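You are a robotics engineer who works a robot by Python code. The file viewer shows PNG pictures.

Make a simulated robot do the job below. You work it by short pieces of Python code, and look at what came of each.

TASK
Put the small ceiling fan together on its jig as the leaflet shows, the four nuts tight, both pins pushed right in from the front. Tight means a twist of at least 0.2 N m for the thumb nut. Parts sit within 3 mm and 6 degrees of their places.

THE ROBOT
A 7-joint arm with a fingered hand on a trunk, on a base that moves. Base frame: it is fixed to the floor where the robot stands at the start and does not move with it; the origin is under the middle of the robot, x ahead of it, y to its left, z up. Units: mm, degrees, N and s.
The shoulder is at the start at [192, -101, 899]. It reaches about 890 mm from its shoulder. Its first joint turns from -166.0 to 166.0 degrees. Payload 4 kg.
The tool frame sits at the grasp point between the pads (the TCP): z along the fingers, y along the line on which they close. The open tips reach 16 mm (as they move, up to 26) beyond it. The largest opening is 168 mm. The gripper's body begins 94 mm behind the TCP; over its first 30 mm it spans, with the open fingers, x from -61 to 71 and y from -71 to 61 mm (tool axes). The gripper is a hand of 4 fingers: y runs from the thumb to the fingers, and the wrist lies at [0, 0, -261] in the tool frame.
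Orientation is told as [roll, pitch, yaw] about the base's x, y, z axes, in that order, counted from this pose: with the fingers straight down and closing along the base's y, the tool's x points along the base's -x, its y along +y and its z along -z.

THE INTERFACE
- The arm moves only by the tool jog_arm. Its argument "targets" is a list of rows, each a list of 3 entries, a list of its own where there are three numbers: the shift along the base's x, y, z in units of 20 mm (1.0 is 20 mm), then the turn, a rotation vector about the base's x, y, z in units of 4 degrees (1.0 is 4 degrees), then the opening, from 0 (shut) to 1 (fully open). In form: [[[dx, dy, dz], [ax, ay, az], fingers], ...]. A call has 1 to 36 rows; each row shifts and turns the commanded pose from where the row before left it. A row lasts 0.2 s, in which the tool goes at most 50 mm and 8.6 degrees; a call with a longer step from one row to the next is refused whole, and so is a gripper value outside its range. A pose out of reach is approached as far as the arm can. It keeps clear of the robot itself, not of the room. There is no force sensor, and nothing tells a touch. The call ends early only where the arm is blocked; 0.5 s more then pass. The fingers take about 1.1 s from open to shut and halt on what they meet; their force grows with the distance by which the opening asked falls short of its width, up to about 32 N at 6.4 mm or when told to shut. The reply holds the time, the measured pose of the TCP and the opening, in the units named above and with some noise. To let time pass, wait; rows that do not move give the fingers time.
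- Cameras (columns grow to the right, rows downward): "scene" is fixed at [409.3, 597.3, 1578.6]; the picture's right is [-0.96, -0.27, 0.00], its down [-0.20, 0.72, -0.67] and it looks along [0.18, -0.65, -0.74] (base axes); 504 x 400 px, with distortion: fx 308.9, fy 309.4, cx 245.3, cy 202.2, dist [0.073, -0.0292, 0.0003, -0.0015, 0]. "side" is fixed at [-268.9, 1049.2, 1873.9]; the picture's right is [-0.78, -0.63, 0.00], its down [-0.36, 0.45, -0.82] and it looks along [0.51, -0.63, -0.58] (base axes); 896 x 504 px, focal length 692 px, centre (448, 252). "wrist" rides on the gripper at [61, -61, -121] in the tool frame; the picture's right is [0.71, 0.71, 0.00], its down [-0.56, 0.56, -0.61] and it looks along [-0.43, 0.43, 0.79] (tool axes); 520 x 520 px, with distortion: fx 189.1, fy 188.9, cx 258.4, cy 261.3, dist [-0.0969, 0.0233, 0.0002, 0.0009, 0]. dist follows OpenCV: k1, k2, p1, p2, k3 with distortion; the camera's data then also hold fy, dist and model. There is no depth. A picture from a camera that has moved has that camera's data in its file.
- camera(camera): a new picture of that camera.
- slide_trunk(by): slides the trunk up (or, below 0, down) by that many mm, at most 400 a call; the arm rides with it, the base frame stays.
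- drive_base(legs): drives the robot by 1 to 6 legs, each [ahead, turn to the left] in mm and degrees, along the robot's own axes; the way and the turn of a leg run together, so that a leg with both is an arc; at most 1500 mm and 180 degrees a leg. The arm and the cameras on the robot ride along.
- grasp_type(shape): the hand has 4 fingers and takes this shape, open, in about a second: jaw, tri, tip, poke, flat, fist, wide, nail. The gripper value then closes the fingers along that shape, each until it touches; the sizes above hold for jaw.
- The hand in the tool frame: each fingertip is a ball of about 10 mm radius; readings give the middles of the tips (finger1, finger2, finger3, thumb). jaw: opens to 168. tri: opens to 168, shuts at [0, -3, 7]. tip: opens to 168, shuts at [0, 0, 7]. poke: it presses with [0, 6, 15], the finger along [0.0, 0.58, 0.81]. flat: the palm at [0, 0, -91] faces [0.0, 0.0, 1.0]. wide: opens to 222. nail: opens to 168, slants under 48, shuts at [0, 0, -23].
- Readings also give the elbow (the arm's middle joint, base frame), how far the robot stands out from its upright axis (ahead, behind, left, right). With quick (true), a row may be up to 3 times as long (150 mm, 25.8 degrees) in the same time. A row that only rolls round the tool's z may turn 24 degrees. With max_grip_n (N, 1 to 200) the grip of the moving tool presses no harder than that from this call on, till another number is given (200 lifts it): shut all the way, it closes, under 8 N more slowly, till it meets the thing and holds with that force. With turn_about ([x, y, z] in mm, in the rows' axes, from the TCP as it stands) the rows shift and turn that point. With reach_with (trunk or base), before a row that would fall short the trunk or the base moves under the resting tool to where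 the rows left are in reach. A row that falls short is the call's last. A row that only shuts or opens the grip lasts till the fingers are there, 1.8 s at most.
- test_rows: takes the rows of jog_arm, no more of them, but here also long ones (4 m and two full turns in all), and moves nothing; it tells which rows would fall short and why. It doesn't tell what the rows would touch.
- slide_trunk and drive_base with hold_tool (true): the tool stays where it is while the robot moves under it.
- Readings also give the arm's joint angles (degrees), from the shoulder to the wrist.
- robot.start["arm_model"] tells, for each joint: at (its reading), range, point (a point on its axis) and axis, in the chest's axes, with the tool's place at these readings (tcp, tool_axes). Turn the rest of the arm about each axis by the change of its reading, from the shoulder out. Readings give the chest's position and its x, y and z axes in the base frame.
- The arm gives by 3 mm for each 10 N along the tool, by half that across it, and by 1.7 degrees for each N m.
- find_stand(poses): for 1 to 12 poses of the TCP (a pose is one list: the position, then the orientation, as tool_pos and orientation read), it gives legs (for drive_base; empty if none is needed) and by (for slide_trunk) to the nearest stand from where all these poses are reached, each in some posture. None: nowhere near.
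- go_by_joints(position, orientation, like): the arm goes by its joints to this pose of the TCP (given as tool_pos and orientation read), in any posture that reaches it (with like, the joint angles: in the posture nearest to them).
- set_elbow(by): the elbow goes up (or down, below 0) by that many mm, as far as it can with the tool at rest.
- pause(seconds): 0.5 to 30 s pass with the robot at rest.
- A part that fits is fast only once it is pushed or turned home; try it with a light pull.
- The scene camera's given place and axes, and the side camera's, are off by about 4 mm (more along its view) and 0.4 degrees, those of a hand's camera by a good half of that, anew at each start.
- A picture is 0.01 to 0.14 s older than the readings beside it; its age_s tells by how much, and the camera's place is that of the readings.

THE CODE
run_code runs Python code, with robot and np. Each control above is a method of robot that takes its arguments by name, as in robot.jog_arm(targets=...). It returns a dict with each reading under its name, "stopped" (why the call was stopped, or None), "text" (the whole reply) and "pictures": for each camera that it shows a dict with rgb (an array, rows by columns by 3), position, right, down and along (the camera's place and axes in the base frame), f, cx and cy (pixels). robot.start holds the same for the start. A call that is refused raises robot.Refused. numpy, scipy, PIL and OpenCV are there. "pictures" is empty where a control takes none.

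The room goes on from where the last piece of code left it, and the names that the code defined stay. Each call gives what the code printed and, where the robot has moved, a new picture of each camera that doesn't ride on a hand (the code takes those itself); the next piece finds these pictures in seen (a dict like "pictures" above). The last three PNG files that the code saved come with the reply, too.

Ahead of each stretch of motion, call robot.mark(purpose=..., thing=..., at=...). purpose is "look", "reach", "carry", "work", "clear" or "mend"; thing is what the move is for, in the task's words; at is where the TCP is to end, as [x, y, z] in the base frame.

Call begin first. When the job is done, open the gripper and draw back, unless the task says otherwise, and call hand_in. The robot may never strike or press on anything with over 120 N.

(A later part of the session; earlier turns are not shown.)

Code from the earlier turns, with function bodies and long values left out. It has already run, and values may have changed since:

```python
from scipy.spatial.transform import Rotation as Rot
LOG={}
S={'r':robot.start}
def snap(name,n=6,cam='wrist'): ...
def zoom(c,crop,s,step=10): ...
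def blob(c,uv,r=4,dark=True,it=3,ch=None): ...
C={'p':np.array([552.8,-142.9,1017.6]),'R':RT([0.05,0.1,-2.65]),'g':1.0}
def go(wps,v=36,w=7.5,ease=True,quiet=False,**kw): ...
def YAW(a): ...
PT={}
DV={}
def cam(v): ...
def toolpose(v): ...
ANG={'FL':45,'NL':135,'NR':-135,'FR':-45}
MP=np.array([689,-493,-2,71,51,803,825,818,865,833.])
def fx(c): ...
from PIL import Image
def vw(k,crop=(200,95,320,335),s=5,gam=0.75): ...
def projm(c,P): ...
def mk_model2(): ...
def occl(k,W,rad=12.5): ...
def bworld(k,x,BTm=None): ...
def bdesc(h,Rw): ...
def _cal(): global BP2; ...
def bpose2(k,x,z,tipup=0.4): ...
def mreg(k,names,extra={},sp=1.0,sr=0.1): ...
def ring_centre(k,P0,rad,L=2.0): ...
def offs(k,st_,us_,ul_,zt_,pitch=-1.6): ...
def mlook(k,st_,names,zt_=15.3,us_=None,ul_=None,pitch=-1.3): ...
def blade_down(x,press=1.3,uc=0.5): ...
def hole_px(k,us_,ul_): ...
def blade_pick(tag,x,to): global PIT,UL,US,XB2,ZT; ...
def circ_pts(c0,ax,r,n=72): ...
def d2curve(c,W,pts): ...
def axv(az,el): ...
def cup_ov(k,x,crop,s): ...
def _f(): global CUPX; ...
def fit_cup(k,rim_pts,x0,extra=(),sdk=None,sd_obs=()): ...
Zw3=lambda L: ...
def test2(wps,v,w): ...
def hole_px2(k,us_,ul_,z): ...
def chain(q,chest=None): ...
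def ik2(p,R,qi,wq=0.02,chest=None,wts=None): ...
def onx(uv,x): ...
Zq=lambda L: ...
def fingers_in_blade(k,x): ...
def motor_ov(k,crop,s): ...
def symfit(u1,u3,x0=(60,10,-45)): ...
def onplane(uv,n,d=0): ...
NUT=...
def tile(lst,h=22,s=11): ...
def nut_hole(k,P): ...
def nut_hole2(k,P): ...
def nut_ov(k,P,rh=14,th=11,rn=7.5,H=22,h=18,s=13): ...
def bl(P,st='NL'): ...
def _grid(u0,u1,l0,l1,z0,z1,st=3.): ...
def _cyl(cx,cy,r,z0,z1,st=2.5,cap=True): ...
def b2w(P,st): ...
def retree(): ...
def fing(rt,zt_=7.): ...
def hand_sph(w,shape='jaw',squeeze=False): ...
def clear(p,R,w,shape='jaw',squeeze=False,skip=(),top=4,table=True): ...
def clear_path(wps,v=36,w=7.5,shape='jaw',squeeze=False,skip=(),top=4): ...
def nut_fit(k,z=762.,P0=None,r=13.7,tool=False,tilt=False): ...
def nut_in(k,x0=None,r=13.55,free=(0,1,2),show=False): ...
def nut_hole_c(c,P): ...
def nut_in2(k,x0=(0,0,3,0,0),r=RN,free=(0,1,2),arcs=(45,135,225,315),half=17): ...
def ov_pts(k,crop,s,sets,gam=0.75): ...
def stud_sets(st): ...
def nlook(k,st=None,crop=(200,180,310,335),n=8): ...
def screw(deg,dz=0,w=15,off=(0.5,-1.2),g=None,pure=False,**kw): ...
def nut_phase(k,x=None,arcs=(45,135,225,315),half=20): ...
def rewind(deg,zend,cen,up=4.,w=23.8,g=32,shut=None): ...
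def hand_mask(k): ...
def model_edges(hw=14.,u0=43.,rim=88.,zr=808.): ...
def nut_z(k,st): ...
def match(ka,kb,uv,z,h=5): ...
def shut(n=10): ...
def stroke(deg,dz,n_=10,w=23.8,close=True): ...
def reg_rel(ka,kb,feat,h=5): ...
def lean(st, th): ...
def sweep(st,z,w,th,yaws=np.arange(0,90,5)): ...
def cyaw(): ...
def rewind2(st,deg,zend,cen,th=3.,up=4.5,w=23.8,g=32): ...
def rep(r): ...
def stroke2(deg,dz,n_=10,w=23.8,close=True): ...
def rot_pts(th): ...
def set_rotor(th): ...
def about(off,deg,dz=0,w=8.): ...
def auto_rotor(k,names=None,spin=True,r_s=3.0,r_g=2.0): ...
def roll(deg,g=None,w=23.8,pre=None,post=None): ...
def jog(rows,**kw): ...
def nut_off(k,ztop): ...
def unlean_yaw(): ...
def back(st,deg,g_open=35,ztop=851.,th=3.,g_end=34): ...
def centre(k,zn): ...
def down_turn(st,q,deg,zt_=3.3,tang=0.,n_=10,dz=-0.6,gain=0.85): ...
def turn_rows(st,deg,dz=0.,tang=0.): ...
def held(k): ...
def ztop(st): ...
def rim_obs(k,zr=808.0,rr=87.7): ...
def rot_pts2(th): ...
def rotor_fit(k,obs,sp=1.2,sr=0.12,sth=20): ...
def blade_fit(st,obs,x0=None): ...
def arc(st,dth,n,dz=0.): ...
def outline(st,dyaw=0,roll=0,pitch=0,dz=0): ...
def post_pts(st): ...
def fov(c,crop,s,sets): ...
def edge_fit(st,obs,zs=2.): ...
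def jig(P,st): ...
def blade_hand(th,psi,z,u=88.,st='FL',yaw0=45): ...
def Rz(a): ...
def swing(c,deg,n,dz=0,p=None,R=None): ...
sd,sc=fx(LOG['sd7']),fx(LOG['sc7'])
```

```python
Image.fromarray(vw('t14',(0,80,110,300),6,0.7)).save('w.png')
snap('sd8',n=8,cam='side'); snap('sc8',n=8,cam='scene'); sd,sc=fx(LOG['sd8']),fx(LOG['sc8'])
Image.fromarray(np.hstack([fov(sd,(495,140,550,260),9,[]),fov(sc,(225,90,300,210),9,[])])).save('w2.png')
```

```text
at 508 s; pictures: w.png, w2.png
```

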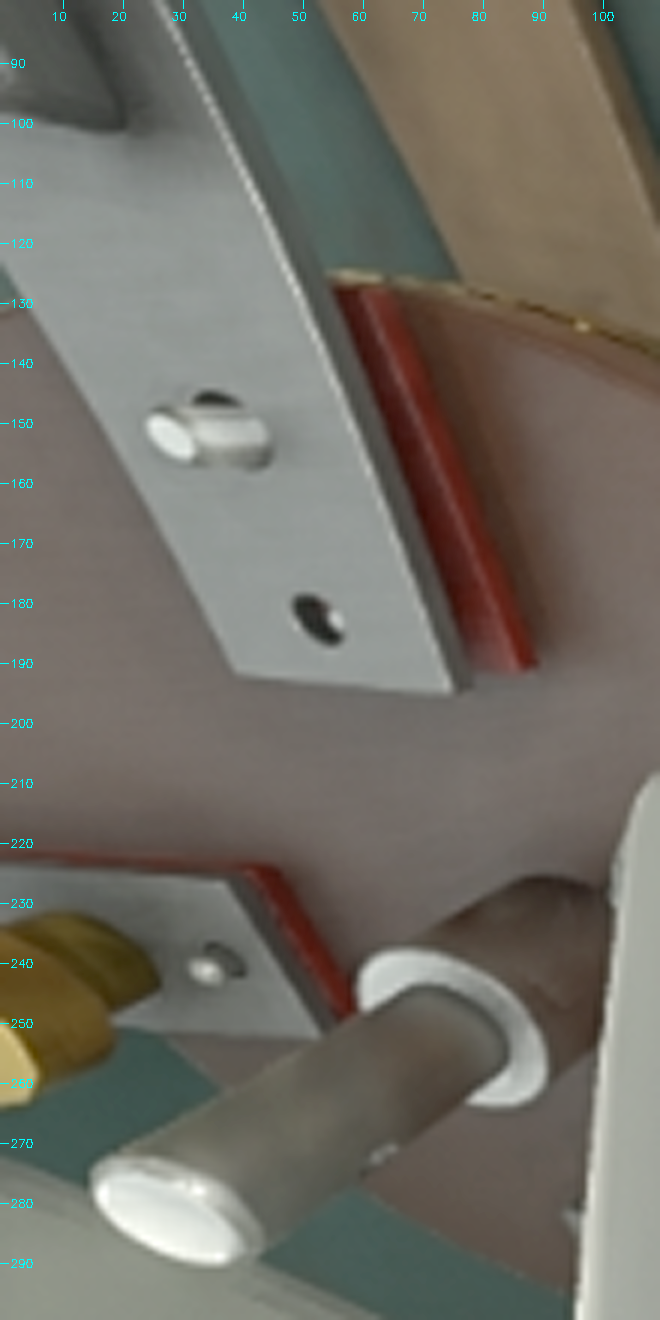

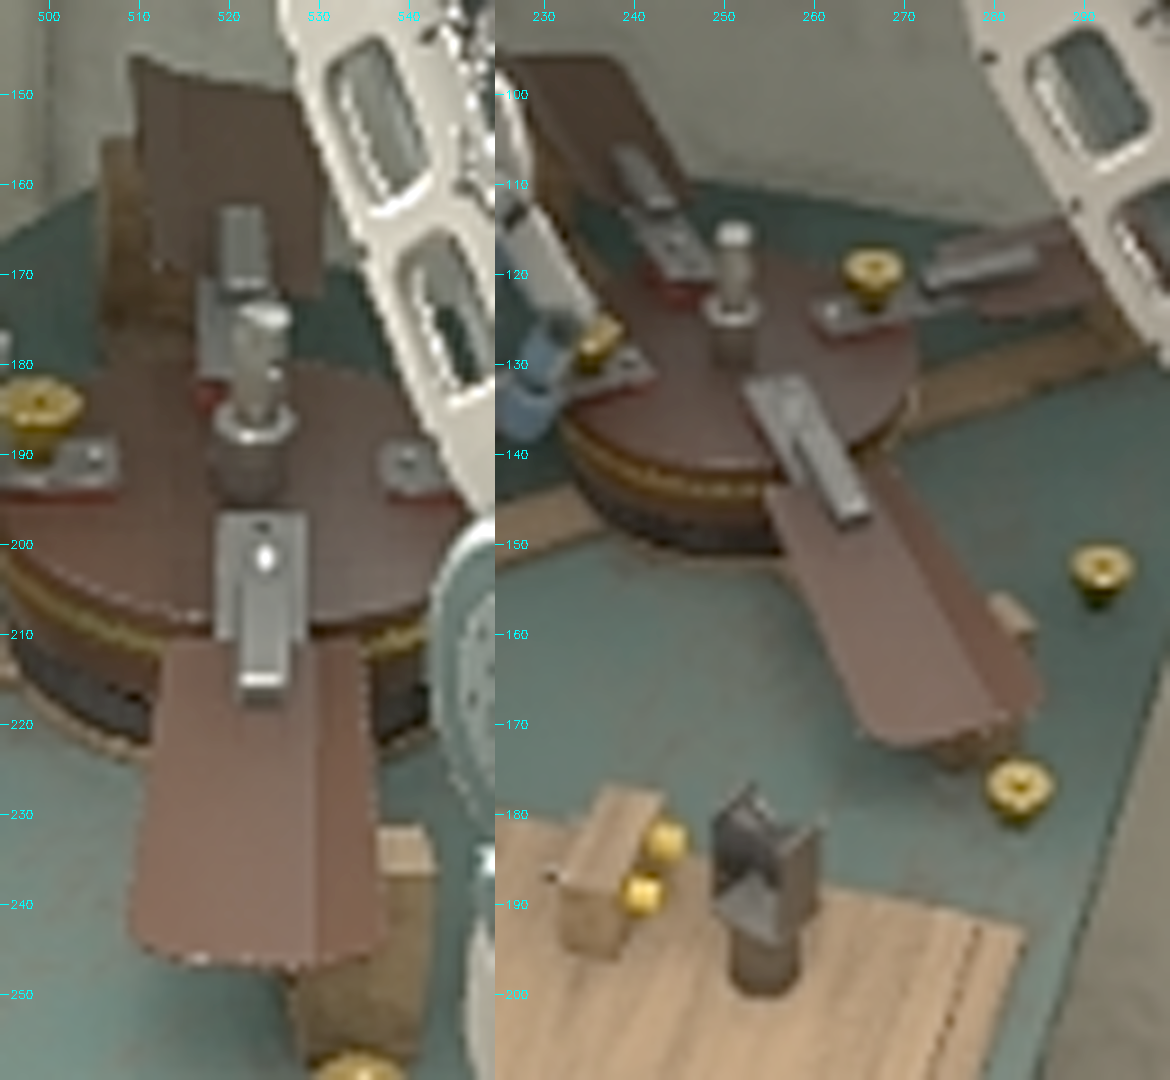

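```python
go(swing(MP,4.0,8,0),ease=False,max_grip_n=10)
snap('t15',n=3); DV['t15']=np.zeros(6); print(toolpose('t15')[0],S['r']['fingertips'])
Image.fromarray(ov_pts('t15',(0,60,420,340),3,[(post_pts('FL'),(0,255,0))])).save('w.png')
snap('sd9',n=3,cam='side'); Image.fromarray(zoom(LOG['sd9'],(410,140,640,280),5)).save('w2.png')
```

```text
t 512.3 pos [800.6, -385.9, 834.4] ori [-2.4, 2.7, -90.8] err [ 2.  -2.4  0.7] [-0.1 -0.4 -0.8] w 75.4 q [13.2, 5.1, 33.2, 81.1, -4.5, 68.7, -16.2] cz 979.7
[ 800.7 -387.   833.9] [[50.2, -0.3, 5.7], [-0.1, 54.0, 6.8], [-36.8, 0.1, 4.6], [-0.2, -41.9, 4.9]]
at 513 s; pictures: scene, side, w.png, w2.png
```

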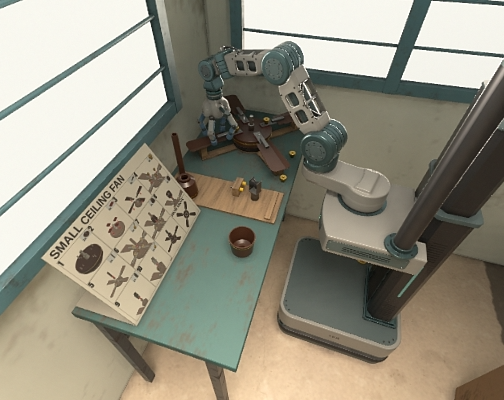

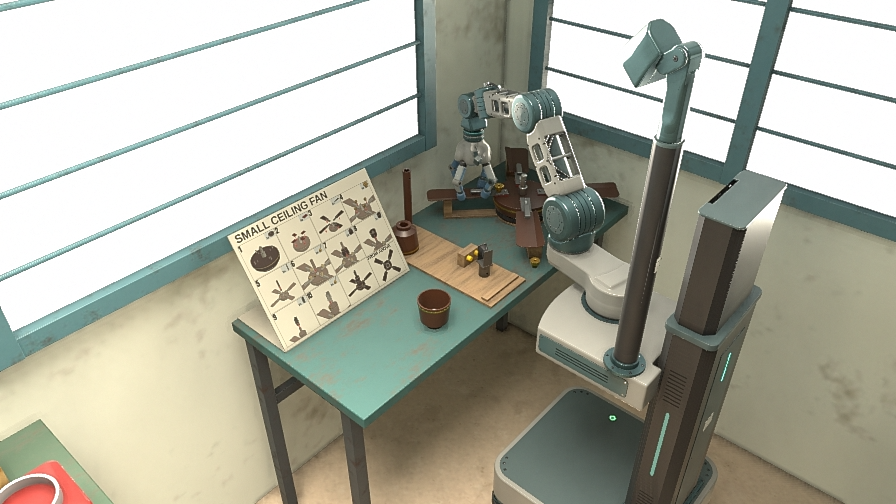

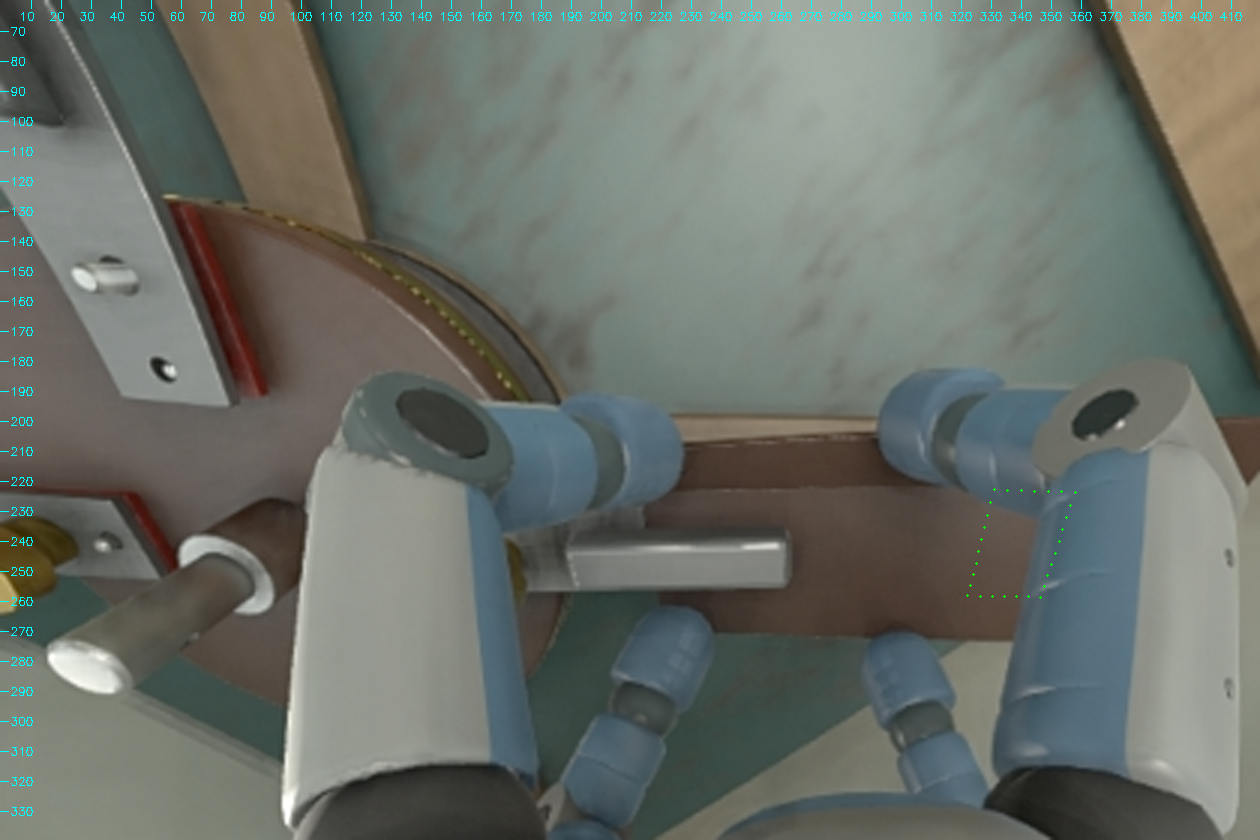

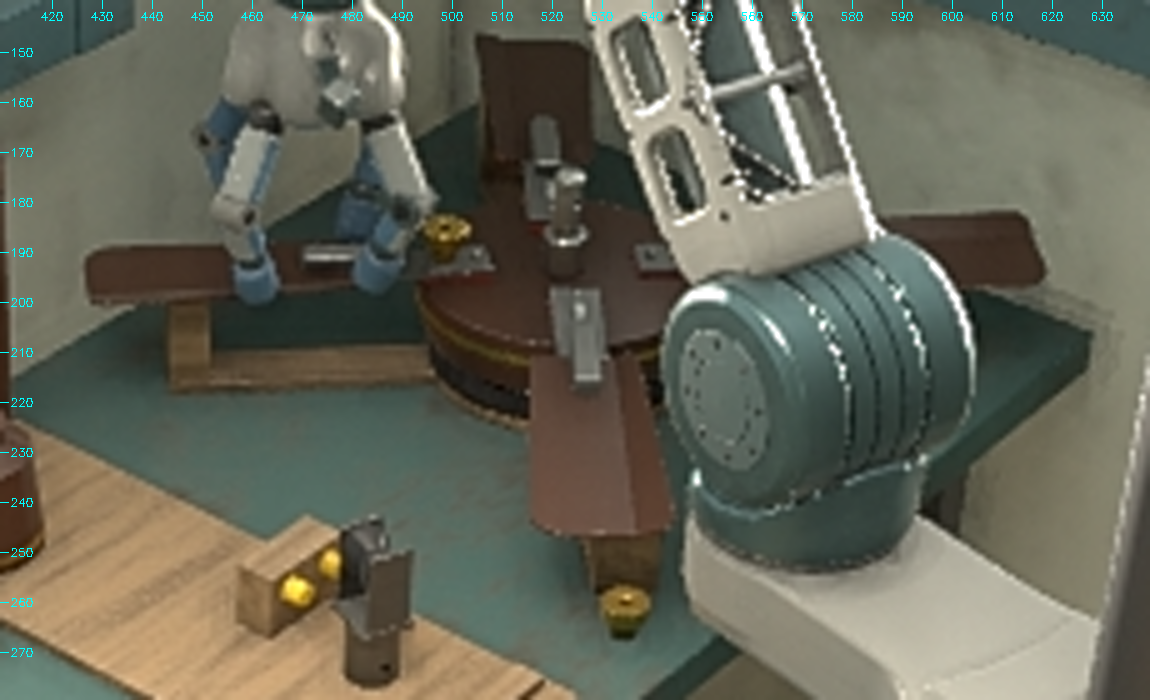

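```python
th_keep=MP[2]
def tip_pose(P,az,th,flip=False):
    # wrist leans toward azimuth az by th; pinch axis horizontal; ball plane centre at P
    yaw=az+(180 if flip else 0)   # spare fingers (tool x) lie along az
    R=Rot.from_rotvec(np.radians(th)*np.array([-np.sin(np.radians(az)),np.cos(np.radians(az)),0])).as_matrix()@YAW(yaw)
    return np.array(P)-R@[0,0,7.],R
PD=np.r_[NUT['D'][:2],758.]
for rot in (-6,-2,2,4):
    set_rotor(rot); res=[]
    for az in range(75,260,5):
        for th in (0,5,10,15,20,25,30,35,40,50):
            p,R=tip_pose(PD,az,th)
            a=[x for x in clear(p,R,38,'tip',False,skip=('nutD',),top=5) if not(x[1]=='table' and x[2] in('f2','th'))][0]
            b=[x for x in clear(p,R,21,'tip',True,skip=('nutD',),top=5) if not(x[1]=='table' and x[2] in('f2','th'))][0]
            res.append((th,az,a,b))
    print('rotor',rot)
    for th in (0,5,10,15,20,25,30,35,40,50):
        r_=[x for x in res if x[0]==th]; b1=max(r_,key=lambda x:x[2][0]); b2=max(r_,key=lambda x:min(x[2][0],x[3][0]))
        print('  ',th,'open only',b1[1:3],'| both',b2[1:])
set_rotor(-4)
```

```text
rotor -6
   0 open only (175, (-0.2, 'postNL', 'f2')) | both (180, (-4.0, 'postNL', 'f2'), (-3.8, 'postNL', 'f2'))
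   5 open only (175, (1.7, 'postNL', 'f2')) | both (180, (-2.0, 'postNL', 'f2'), (-3.7, 'bladeNL', 'f1'))
   10 open only (175, (3.3, 'postNL', 'f2')) | both (180, (-0.3, 'postNL', 'f2'), (-2.0, 'bladeNL', 'f1'))
   15 open only (170, (5.1, 'bladeNL', 'f1')) | both (185, (-2.2, 'postNL', 'f2'), (-0.4, 'postNL', 'f2'))
   20 open only (170, (8.4, 'bladeNL', 'f1')) | both (185, (-0.7, 'postNL', 'f2'), (0.0, 'bladeNL', 'f1'))
   25 open only (170, (9.4, 'postNL', 'f2')) | both (185, (0.5, 'postNL', 'f2'), (0.3, 'bladeNL', 'f1'))
   30 open only (160, (11.9, 'bladeNL', 'f1')) | both (185, (1.4, 'postNL', 'f2'), (1.4, 'bladeNL', 'f1'))
   35 open only (140, (18.8, 'bladeNL', 'f1')) | both (185, (2.3, 'postNL', 'f2'), (3.2, 'bladeNL', 'f1'))
   40 open only (140, (23.5, 'postNL', 'f2')) | both (180, (5.5, 'postNL', 'f2'), (3.9, 'bladeNL', 'f1'))
   50 open only (130, (27.0, 'bladeNL', 'th')) | both (145, (20.5, 'postNL', 'f2'), (11.9, 'bladeNL', 'f1'))
rotor -2
   0 open only (90, (-0.4, 'bladeNL', 'f1')) | both (85, (-0.5, 'bladeNL', 'th'), (-3.9, 'bladeNL', 'f1'))
   5 open only (85, (3.1, 'bladeNL', 'th')) | both (160, (-3.1, 'bladeNL', 'f2'), (-5.6, 'bladeNL', 'f2'))
   10 open only (155, (-1.2, 'bladeNL', 'f1')) | both (160, (-1.3, 'bladeNL', 'f2'), (-4.7, 'bladeNL', 'f1'))
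   15 open only (155, (1.1, 'bladeNL', 'f2')) | both (165, (-0.2, 'bladeNL', 'f2'), (-2.7, 'bladeNL', 'f2'))
   20 open only (160, (2.8, 'bladeNL', 'f2')) | both (165, (2.3, 'bladeNL', 'f2'), (-0.1, 'bladeNL', 'f1'))
   25 open only (165, (4.6, 'bladeNL', 'f2')) | both (170, (4.4, 'bladeNL', 'f2'), (2.0, 'bladeNL', 'f2'))
   30 open only (125, (10.2, 'bladeNL', 'f1')) | both (170, (7.2, 'bladeNL', 'f2'), (5.0, 'bladeNL', 'f1'))
   35 open only (125, (18.8, 'bladeNL', 'f1')) | both (175, (7.7, 'postNL', 'f2'), (8.1, 'bladeNL', 'f2'))
   40 open only (125, (26.9, 'bladeNL', 'f1')) | both (170, (9.8, 'postNL', 'f2'), (8.2, 'bladeNL', 'f1'))
   50 open only (125, (27.8, 'postNL', 'th')) | both (140, (22.8, 'postNL', 'f2'), (11.9, 'bladeNL', 'f1'))
rotor 2
   0 open only (250, (-1.9, 'bladeNL', 'f3')) | both (240, (-7.6, 'postNL', 'f2'), (-7.4, 'postNL', 'f2'))
   5 open only (250, (-2.5, 'bladeNL', 'f3')) | both (245, (-6.0, 'bladeNL', 'f2'), (-7.6, 'bladeNL', 'f3'))
   10 open only (75, (-3.2, 'table', 'f3')) | both (250, (-6.3, 'bladeNL', 'f2'), (-7.6, 'bladeNL', 'f2'))
   15 open only (255, (-6.2, 'table', 'f3')) | both (110, (-8.3, 'bladeNL', 'f1'), (-8.0, 'bladeNL', 'f1'))
   20 open only (115, (-6.3, 'bladeNL', 'f1')) | both (110, (-7.9, 'bladeNL', 'f1'), (-8.6, 'bladeNL', 'f1'))
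   25 open only (115, (1.1, 'bladeNL', 'f1')) | both (145, (-4.8, 'bladeNL', 'f2'), (-6.5, 'bladeNL', 'f1'))
   30 open only (115, (10.2, 'bladeNL', 'f1')) | both (150, (-3.4, 'bladeNL', 'f2'), (-4.0, 'bladeNL', 'f2'))
   35 open only (120, (18.8, 'bladeNL', 'f1')) | both (150, (1.9, 'bladeNL', 'f2'), (1.2, 'bladeNL', 'f1'))
   40 open only (120, (25.6, 'postNL', 'th')) | both (150, (7.2, 'bladeNL', 'f2'), (3.6, 'bladeNL', 'f1'))
   50 open only (125, (27.8, 'postNL', 'th')) | both (155, (14.3, 'bladeNL', 'f2'), (14.3, 'bladeNL', 'f2'))
rotor 4
   0 open only (245, (-6.3, 'bladeNL', 'f3')) | both (120, (-9.1, 'bladeNL', 'f1'), (-10.2, 'bladeNL', 'f1'))
   5 open only (75, (-6.1, 'bladeNL', 'f1')) | both (105, (-8.5, 'bladeNL', 'f1'), (-8.7, 'bladeNL', 'f1'))
   10 open only (75, (-4.7, 'bladeNL', 'f1')) | both (110, (-8.5, 'bladeNL', 'f1'), (-8.7, 'bladeNL', 'f1'))
   15 open only (105, (-8.4, 'bladeNL', 'f1')) | both (115, (-8.8, 'bladeNL', 'f1'), (-8.2, 'bladeNL', 'f1'))
   20 open only (140, (-5.7, 'bladeNL', 'f2')) | both (140, (-5.7, 'bladeNL', 'f2'), (-6.4, 'bladeNL', 'f1'))
   25 open only (115, (1.0, 'bladeNL', 'f1')) | both (145, (-5.7, 'bladeNL', 'f2'), (-5.8, 'bladeNL', 'f2'))
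   30 open only (115, (10.2, 'bladeNL', 'f1')) | both (145, (-0.4, 'bladeNL', 'f2'), (-0.6, 'bladeNL', 'f2'))
   35 open only (120, (18.8, 'bladeNL', 'f1')) | both (145, (4.7, 'bladeNL', 'f2'), (1.4, 'bladeNL', 'f1'))
   40 open only (120, (25.6, 'postNL', 'th')) | both (150, (5.7, 'bladeNL', 'f2'), (5.7, 'bladeNL', 'f2'))
   50 open only (125, (27.8, 'postNL', 'th')) | both (150, (16.0, 'bladeNL', 'f2'), (15.6, 'bladeNL', 'f1'))
at 513 s; pictures: none, as the robot has not moved
```

```python
go(swing(MP,4.5,8,0),ease=False,max_grip_n=10)
snap('t16',n=3); DV['t16']=np.zeros(6); c=cam('t16')
obs={n:blob(c,uv,r=r_,dark=False) for n,uv,r_ in [('sNL',(28,152),4.5),('gNR',(34,241),3),('spin',(29,281),13)]}; print(obs)
set_rotor(rotor_fit('t16',obs))
Image.fromarray(ov_pts('t16',(0,60,420,340),3,[(post_pts('FL'),(0,255,0)),(outline('FL'),(255,255,0))]+stud_sets('NL')+stud_sets('NR'))).save('w.png')
```

```text
t 517.0 pos [791.2, -377.1, 834.9] ori [-2.6, 2.8, -86.3] err [ 1.6 -1.7  1.2] [-0.  -0.2 -0.7] w 75.4 q [13.3, 4.2, 31.1, 84.3, -4.1, 68.1, -20.2] cz 979.7
{'sNL': array([ 30.8, 153.7]), 'gNR': array([ 35.6, 242.2]), 'spin': array([ 28.9, 282.1])}
rotor t16 [0.25, 0.08, -0.52, 0.02, 0.1, 0.01, 1.08] [-0.2, 0.1, -0.3, -0.2, 1.0, 0.1]
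at 517 s; pictures: scene, side, w.png
```

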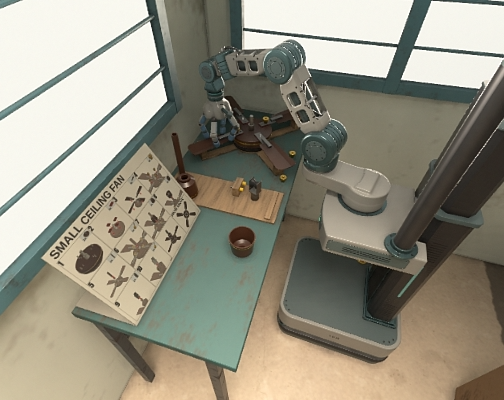

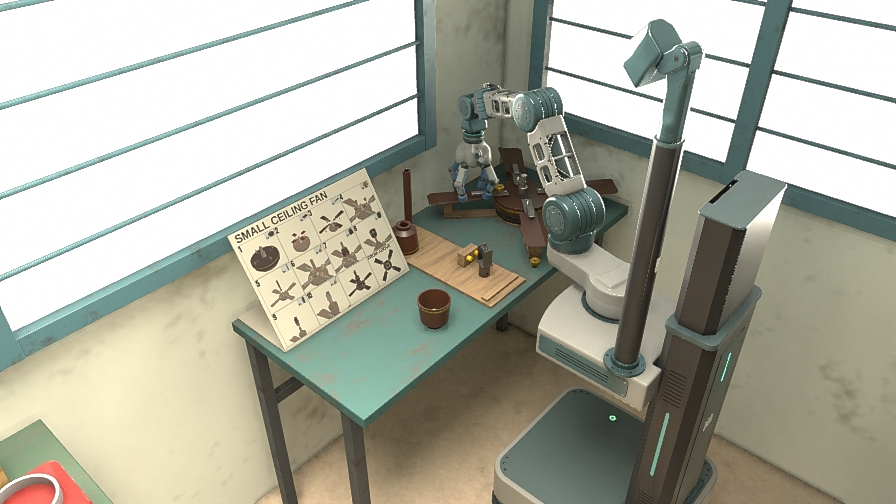

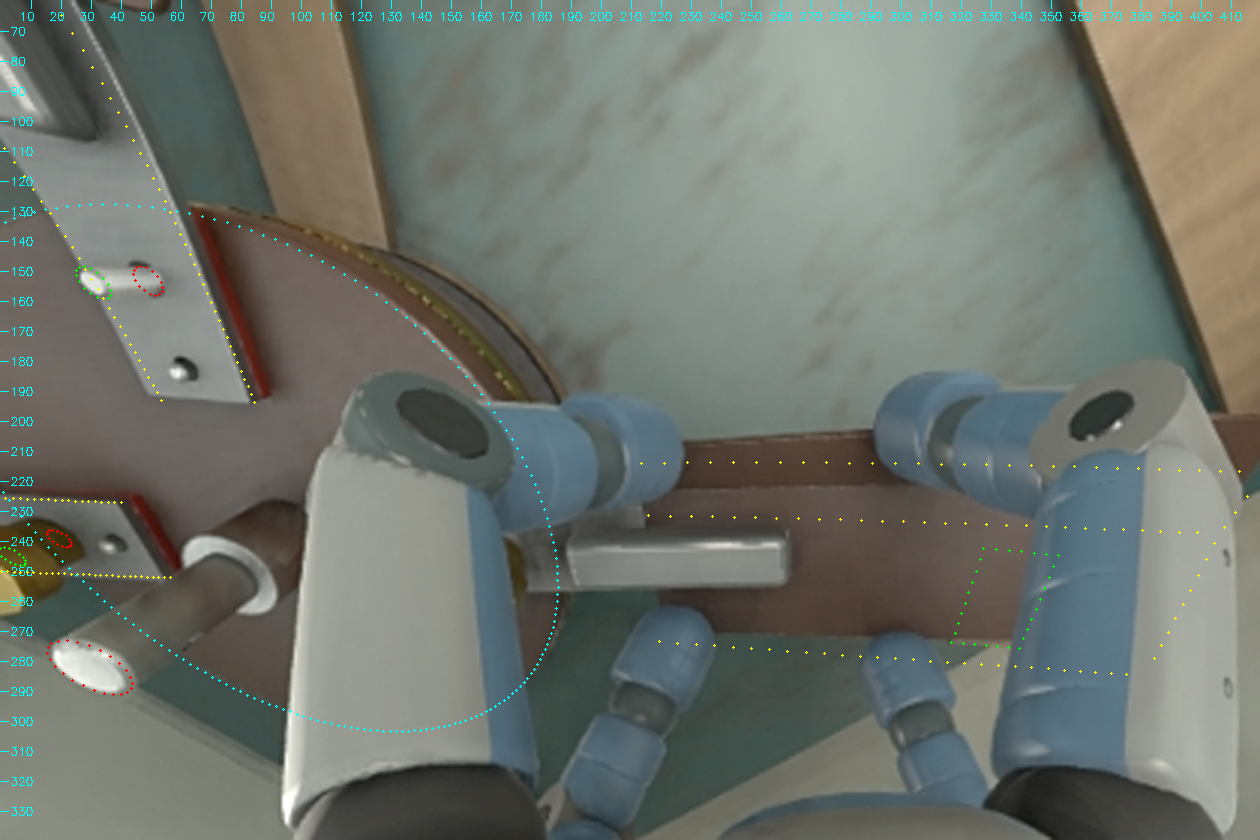

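```python
w1=swing(PT['sFL'],-11.0,6,-0.5); w2=swing(MP,-3.0,5,0,w1[-1]['p'],w1[-1]['R'])
go(w1+w2,ease=False,max_grip_n=10)
def look_side(k):
    snap(k,n=4); DV[k]=np.zeros(6); obs={}
    for it in range(2):
        c=cam(k); obs={n:blob(c,projm(c,PT[n])[0]+([1.5,0] if n=='gNR' and False else 0),r=r_,dark=False) for n,r_ in [('sNL',5.5),('gNL',3.5),('gNR',3.5),('spin',13)] if projm(c,PT[n])[0][0]>r_+3}
        set_rotor(rotor_fit(k,obs))
    Image.fromarray(ov_pts(k,(0,60,420,340),3,[(post_pts('FL'),(0,255,0)),(outline('FL'),(255,255,0))]+stud_sets('NL')+stud_sets('NR'))).save('w.png')
set_rotor(-1.3); look_side('t17'); print(S['r']['fingertips'])
snap('sd10',n=6,cam='side'); Image.fromarray(fov(fx(LOG['sd10']),(410,140,640,280),5,[(outline(st),(255,255,0)) for st in ANG])).save('w2.png')
```

```text
t 521.8 pos [806.0, -389.8, 834.0] ori [-3.0, 2.7, -99.7] err [-0.8  2.1  0.8] [-0.1  0.2 -0.1] w 30.8 q [12.5, 6.9, 35.6, 77.2, -5.9, 70.8, -7.0] cz 979.7
rotor t17 [-1.26, -0.45, -0.33, 0.02, 0.1, -0.02, 0.66] [-1.4, 0.7, 0.6, -0.1, -0.5, -0.3, 0.3, -0.1]
rotor t17 [-1.26, -0.45, -0.34, 0.02, 0.1, -0.02, 0.66] [-1.4, 0.8, 0.6, -0.1, -0.5, -0.3, 0.3, -0.1]
[[20.5, 0.0, 6.6], [0.2, 19.3, 6.4], [-13.5, -0.1, 6.1], [-0.3, -32.6, 6.2]]
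at 522 s; pictures: scene, side, w.png, w2.png
```

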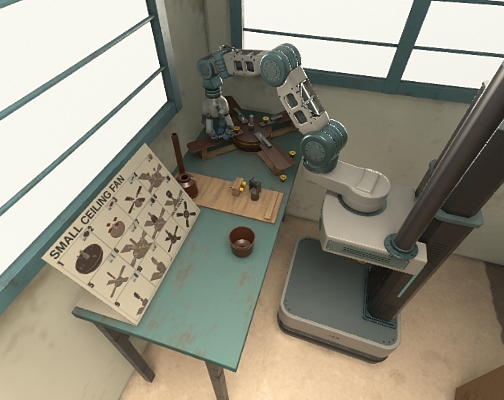

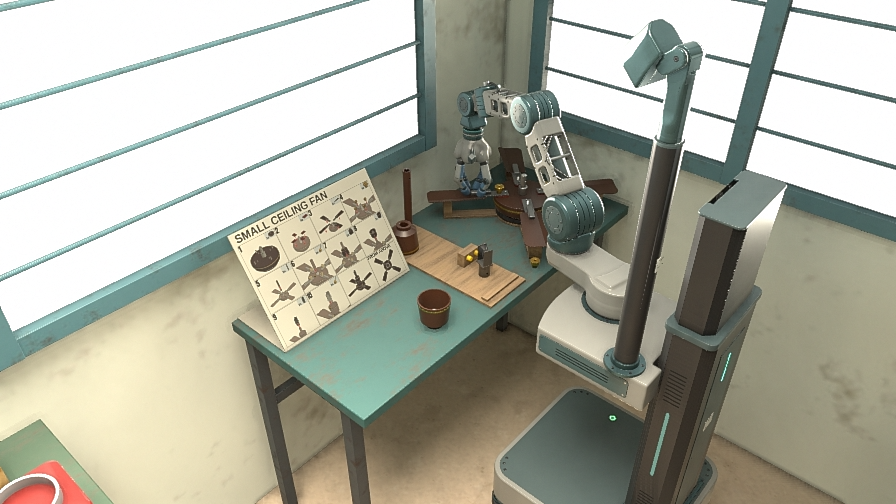

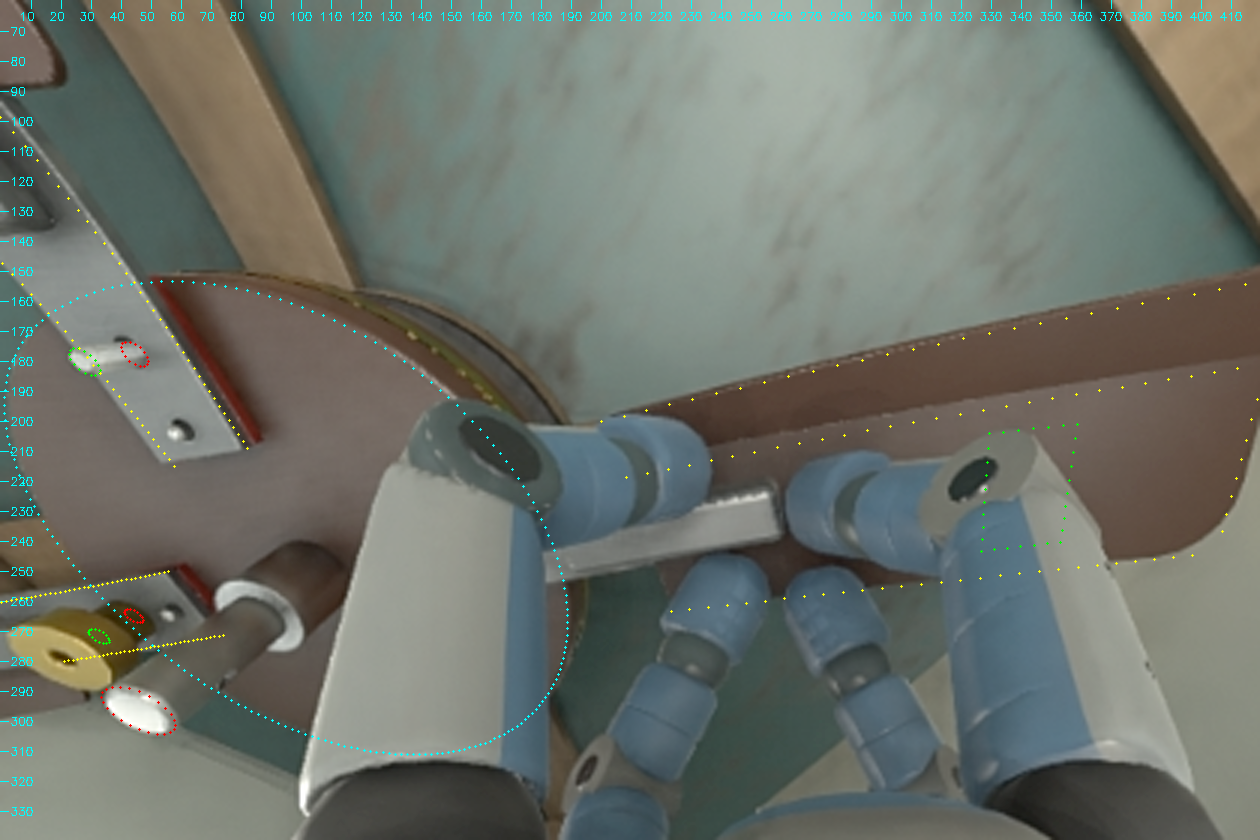

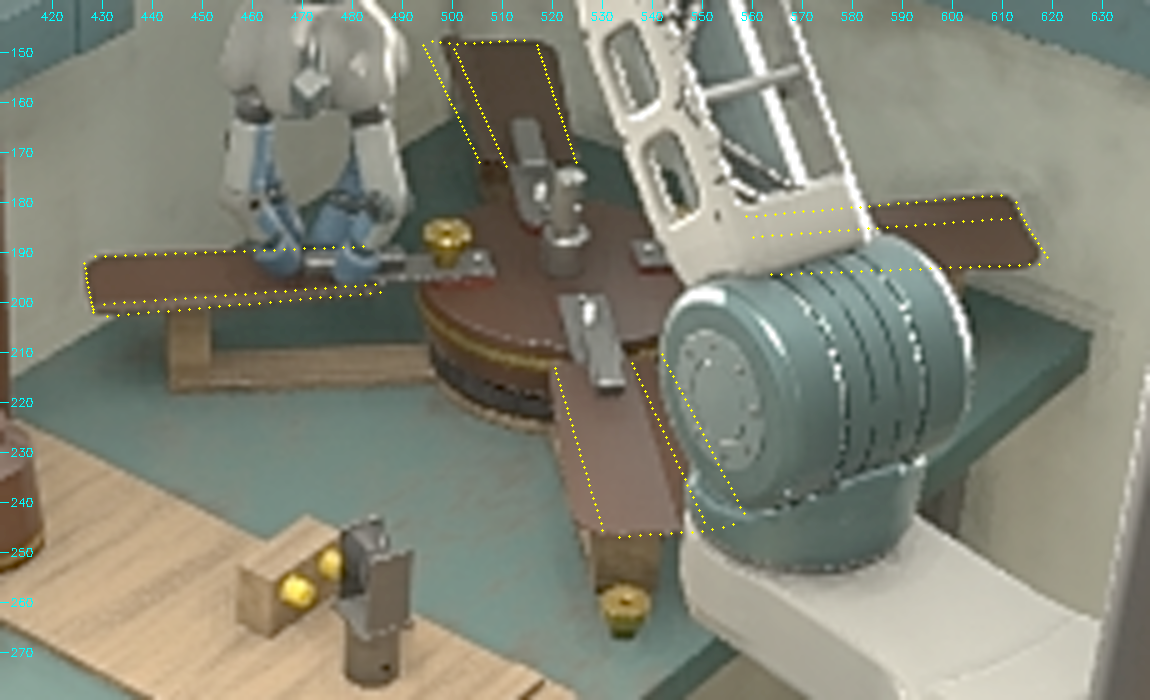

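```python
robot.mark(purpose='work',thing='thumb nut',at=[741,-442,843])
tg=PT['sFL']; Lf=lean('FL',3)
wp=[dict(d=[0,0,8],g=56,n=2),dict(d=[-4,-4,22],R=YAW(275),n=2),dict(p=[765,-422,872],R=YAW(335),g=40),dict(p=[tg[0]-1,tg[1]+1.5,864],R=Lf@YAW(368),g=35),dict(p=[tg[0]-1,tg[1]+1.5,851],R=Lf@YAW(373.5))]
print(clear_path(wp,24,8.3,top=6)); go(wp,24,8.3)
q,ph=centre('u1',838.1); print(S['r']['fingertips'])
auto_rotor('u1'); print(nut_z('u1','FL'))
Image.fromarray(ov_pts('u1',(60,0,460,340),3,sum([stud_sets(s) for s in ANG],[]))).save('w.png')
```

```text
(17, [(-6.7, 'ribFL', 'th', 0), (-0.8, 'bladeFL', 'f2', 0), (3.8, 'nutFL', 'f3', 16), (22.4, 'motor', 'f2', 16), (25.4, 'spindle', 'f1', 16), (33.8, 'postFL', 'f1', 1)])
t 525.8 pos [742.6, -441.4, 851.4] ori [-1.7, 2.4, 13.6] err [ 2.3 -1.1  0.4] [-0.1 -0.2  0.1] w 33.8 q [31.1, -14.5, 23.1, 93.2, 6.4, 64.7, -128.6] cz 979.7
u1 nut in tool [-1.0, 1.6, 13.4] (z by pose 14.5, by size 11.7) world [740.9, -440.8, 839.3] rotor 1.4 phase (2.7, 0.13)
[[26.4, -0.3, 7.1], [-0.4, 26.8, 7.5], [-27.7, 0.1, 6.7], [-0.2, -27.0, 7.0]]
rotor u1 [0.55, 0.11, 0.17, -0.43, -0.01, -0.0, 0.9] [-2.3, -4.3, 0.1, 0.1, -0.9, -2.8, 0.1, -0.2, -0.7, 0.1, 0.8, 0.1, 0.4, 1.6]
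rotor u1 [0.57, -0.22, -0.64, -0.3, 0.03, -0.0, 0.85] [-3.0, -2.6, 0.0, 0.2, -0.8, -1.0, 0.3, -0.6, -0.1, 0.4, 0.4, 0.1, 0.1, 0.7]
['gFL', 'sNL', 'gNL', 'gNR', 'sFR', 'gFR', 'spin']
(np.float64(838.42), 0.32, [741.26, -442.98, 851.7])
at 526 s; pictures: scene, side, w.png
```

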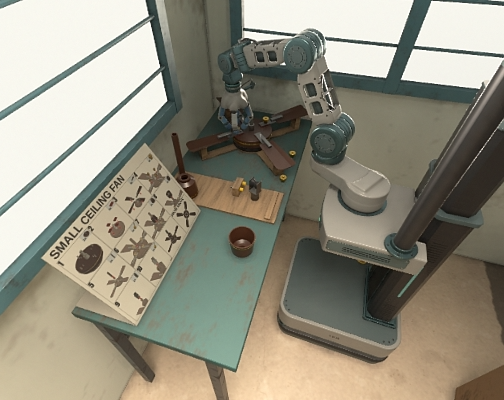

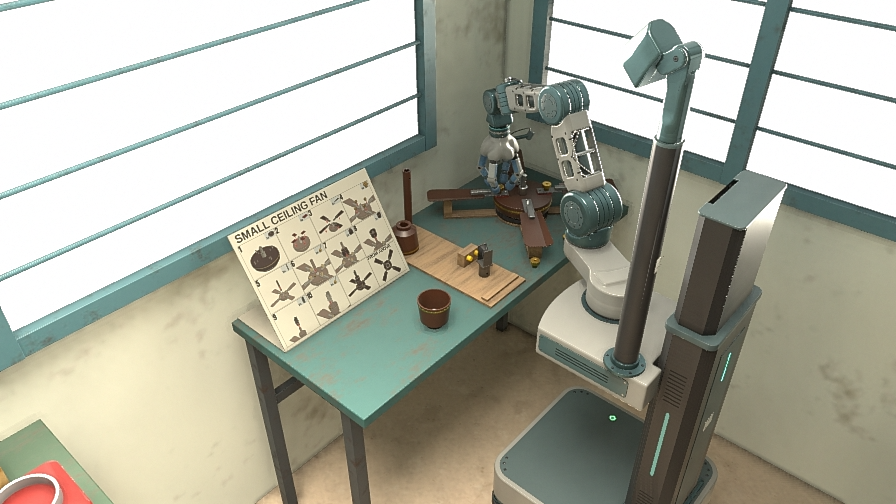

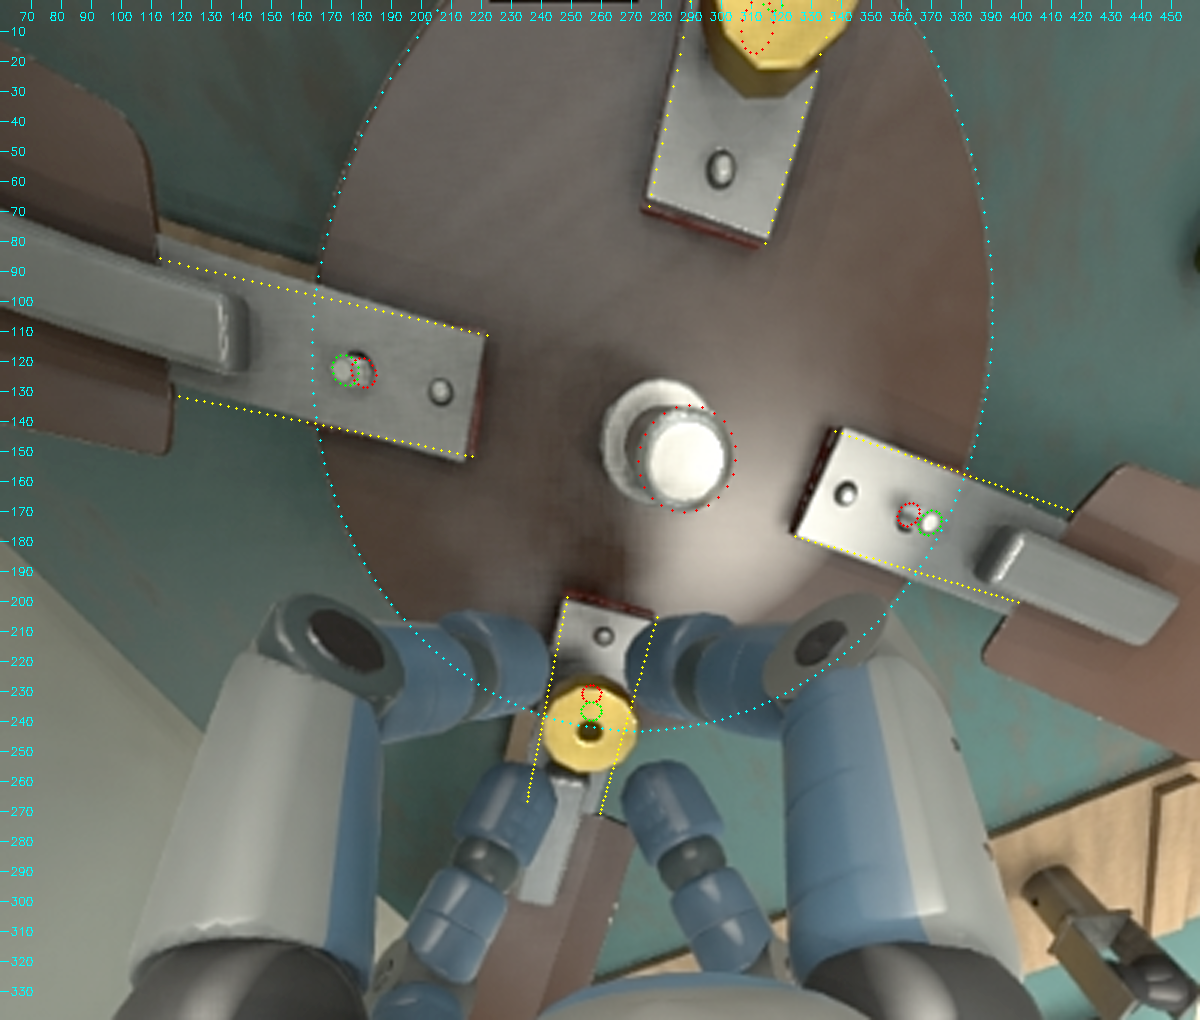

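```python
def grip_turn(st,d,deg,dz=-0.2,n_=10):
    d=np.array(d,float); G=C['g']; rows=[[(d*0.6/20).tolist(),[0,0,0],G],[(d*0.4/20).tolist(),[0,0,0],G],[[0,0,0],[0,0,0],G],[[0,0,0],[0,0,0],0.]]
    C['p']=C['p']+d; C['g']=0.
    return jog(rows+turn_rows(st,deg,dz),max_grip_n=n_)
def rotor_now(k,st):
    p_,R_=toolpose(k); x=nut_in2(k)[0]; P=p_+R_@np.array(x[:3]); return round(float((np.degrees(np.arctan2(P[1]-MP[1],P[0]-MP[0]))%90)-45),1)
grip_turn('FL',[-0.4,1.0,-8.7],-120); held('u2'); print('rotor',rotor_now('u2','FL'))
Image.fromarray(vw('u2',(170,150,350,330),4)).save('w.png')
```

```text
t 529.0 pos [740.4, -438.7, 843.2] ori [-1.5, -2.3, -106.8] err [0.5 0.6 1.1] [0.37, -0.01, -0.34] w 21.6 q [15.4, 7.6, 23.5, 94.5, 5.7, 63.0, -14.0]
u2 held ([-0.36, 0.15, 3.34, 0.0, 0.0], [254.97, 247.99], 0.1) phase (1.7, 0.17) tool [ 741.6 -440.2  841.8] [[20.3, 0.4, 6.2], [0.2, 20.4, 7.3], [-21.5, 0.3, 5.5], [0.2, -19.4, 7.0]]
rotor 1.1
at 529 s; pictures: scene, side, w.png
```

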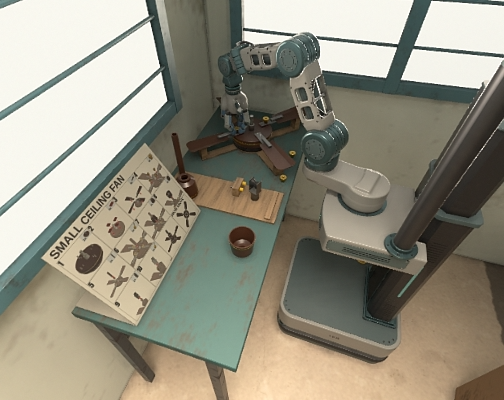

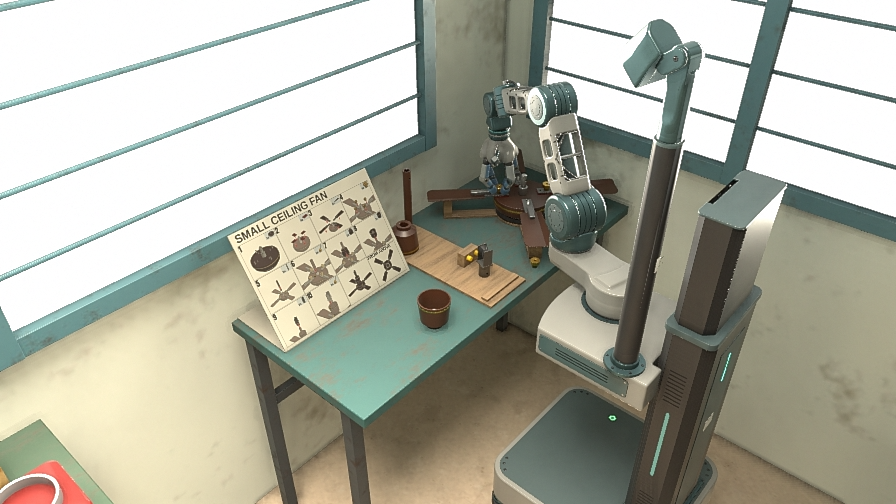

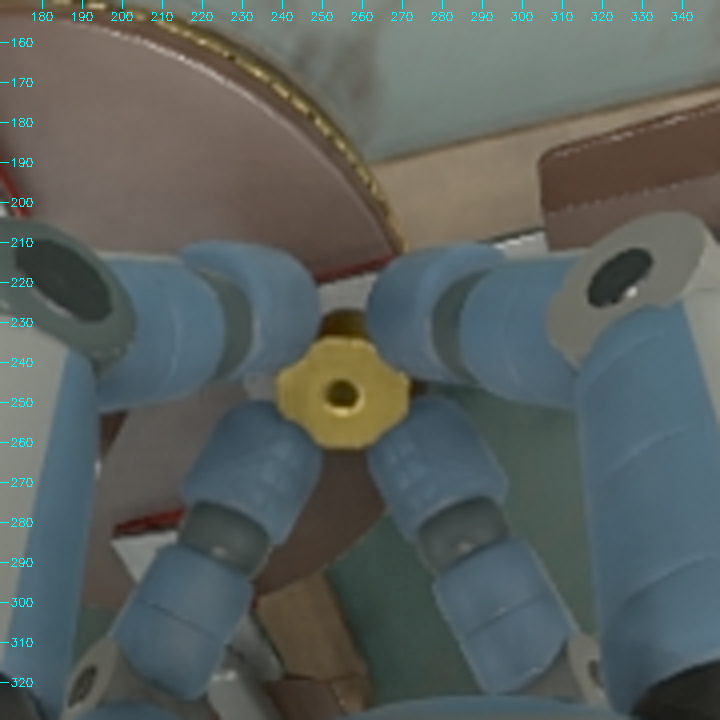

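```python
jog(turn_rows('FL',-176,-0.1),max_grip_n=10); held('u3'); print('rotor',rotor_now('u3','FL'))
back('FL',296); q,ph=centre('u4',837.6)
def step_down(q,zcmd,st,bias=0.6,gain=0.85):
    dz=zcmd-C['p'][2]; an=np.radians(ANG[st]+MP[2]); e=np.array([np.cos(an),np.sin(an),0])
    P=C['R']@q                       # nut's top from the TCP
    ax=C['R'][:,2]; zt_=(P[2]-dz)/ax[2]  # where it will be along the tool axis
    lat=P-np.array([0,0,dz])-ax*zt_; d=gain*lat-bias*e; d[2]=dz
    print('step',np.round(d,1).tolist(),'nut top will be at tool z %.1f'%zt_); return d
d=step_down(q,842.2,'FL')
if np.linalg.norm(d[:2])<3.5:
    grip_turn('FL',d,-165); held('u5'); print('rotor',rotor_now('u5','FL'))
Image.fromarray(vw('u5',(170,150,350,330),4)).save('w.png')
```

```text
t 531.2 pos [740.9, -438.4, 843.0] ori [1.4, 2.3, 77.3] err [1.  0.9 1. ] [0.2, -0.23, -0.23] w 22.0 q [-6.4, 37.2, 28.6, 86.7, 6.2, 65.0, 153.6]
u3 held ([1.61, 0.2, 4.29, 0.0, 0.0], [257.21, 246.04], 0.06) phase (-9.9, 0.12) tool [ 741.1 -440.4  842.8] [[22.0, -1.1, 7.0], [-0.1, 19.7, 6.8], [-18.0, 0.3, 4.4], [0.2, -19.4, 7.0]]
rotor 1.0
t 535.4 pos [739.8, -439.5, 850.2] ori [-1.7, 2.7, 13.8] err [-0.1 -0.2 -0.8] [-0.13, 0.14, 0.34] w 33.7 q [31.3, -15.1, 23.0, 93.6, 6.4, 64.7, -128.5]
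u4 nut in tool [-1.7, -1.8, 12.9] (z by pose 14.0, by size 11.2) world [741.1, -442.1, 838.7] rotor 0.6 phase (-12.0, 0.15)
step [1.1, -1.8, -8.8] nut top will be at tool z 4.1
t 538.9 pos [741.1, -441.0, 842.6] ori [1.0, -2.7, -151.5] err [0.1 0.1 0.6] [-0.01, -0.19, 0.03] w 19.6 q [9.8, 15.4, 24.2, 93.4, 6.1, 62.9, 28.2]
u5 held ([-1.53, 2.6, 7.67, 0.0, 0.0], [256.35, 247.92], 0.15) phase (1.7, 0.11) tool [ 741.9 -441.2  842.4] [[18.6, 0.5, 6.5], [-0.3, 20.5, 7.5], [-19.7, -0.2, 5.6], [-0.2, -18.1, 5.9]]
rotor -1.0
at 539 s; pictures: scene, side, w.png
```

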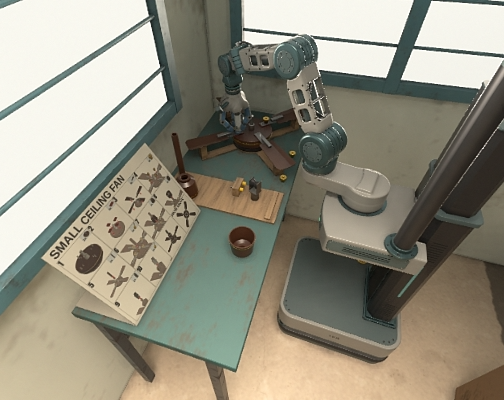

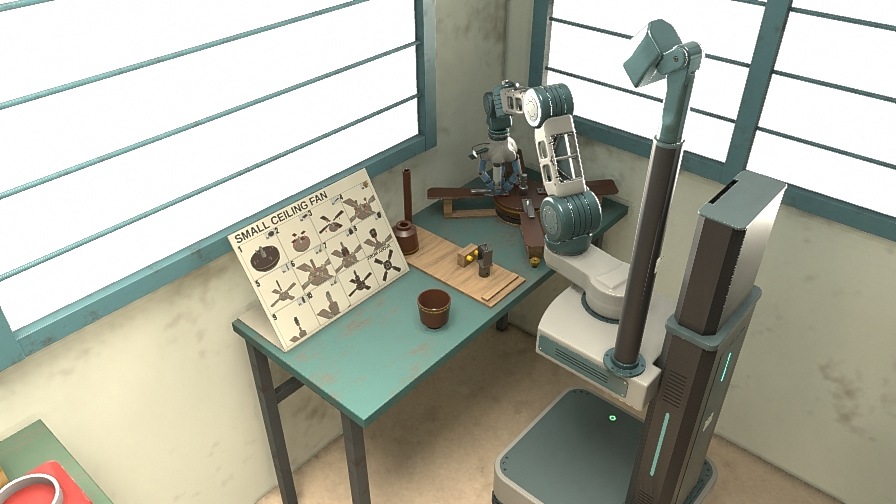

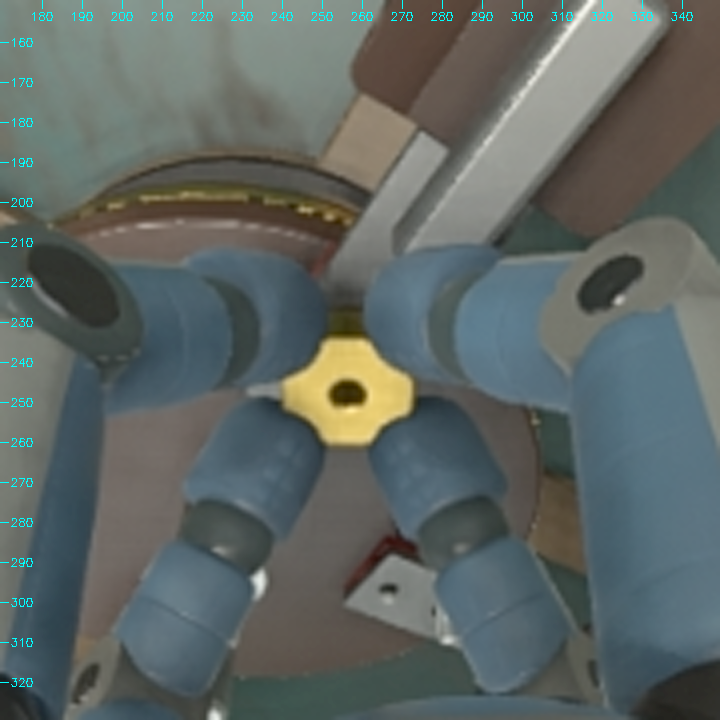

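```python
import inspect
x,ph=held('u0'); print(nut_z('u0','FL'), unlean_yaw(), ANG, MP, S['r']['joint angles'])
Image.fromarray(vw('u0',(130,130,390,390),3.5)).save('w.png') if False else None
```

```text
u0 held ([-1.54, 2.62, 7.73, 0.0, 0.0], [256.35, 247.92], 0.15) phase (1.6, 0.12) tool [ 741.9 -441.2  842.4] [[18.6, 0.5, 6.5], [-0.3, 20.5, 7.5], [-19.7, -0.2, 5.6], [-0.2, -18.1, 5.9]]
(np.float64(838.05), 1.22, [741.94, -441.18, 842.41]) -151.5000000026801 {'FL': 45, 'NL': 135, 'NR': -135, 'FR': -45} [ 690.8 -493.5    0.9   72.2   52.2  808.9  826.4  819.   872.5  830.6] [9.8, 15.4, 24.2, 93.4, 6.1, 62.9, 28.2]
at 539 s; pictures: none, as the robot has not moved
```

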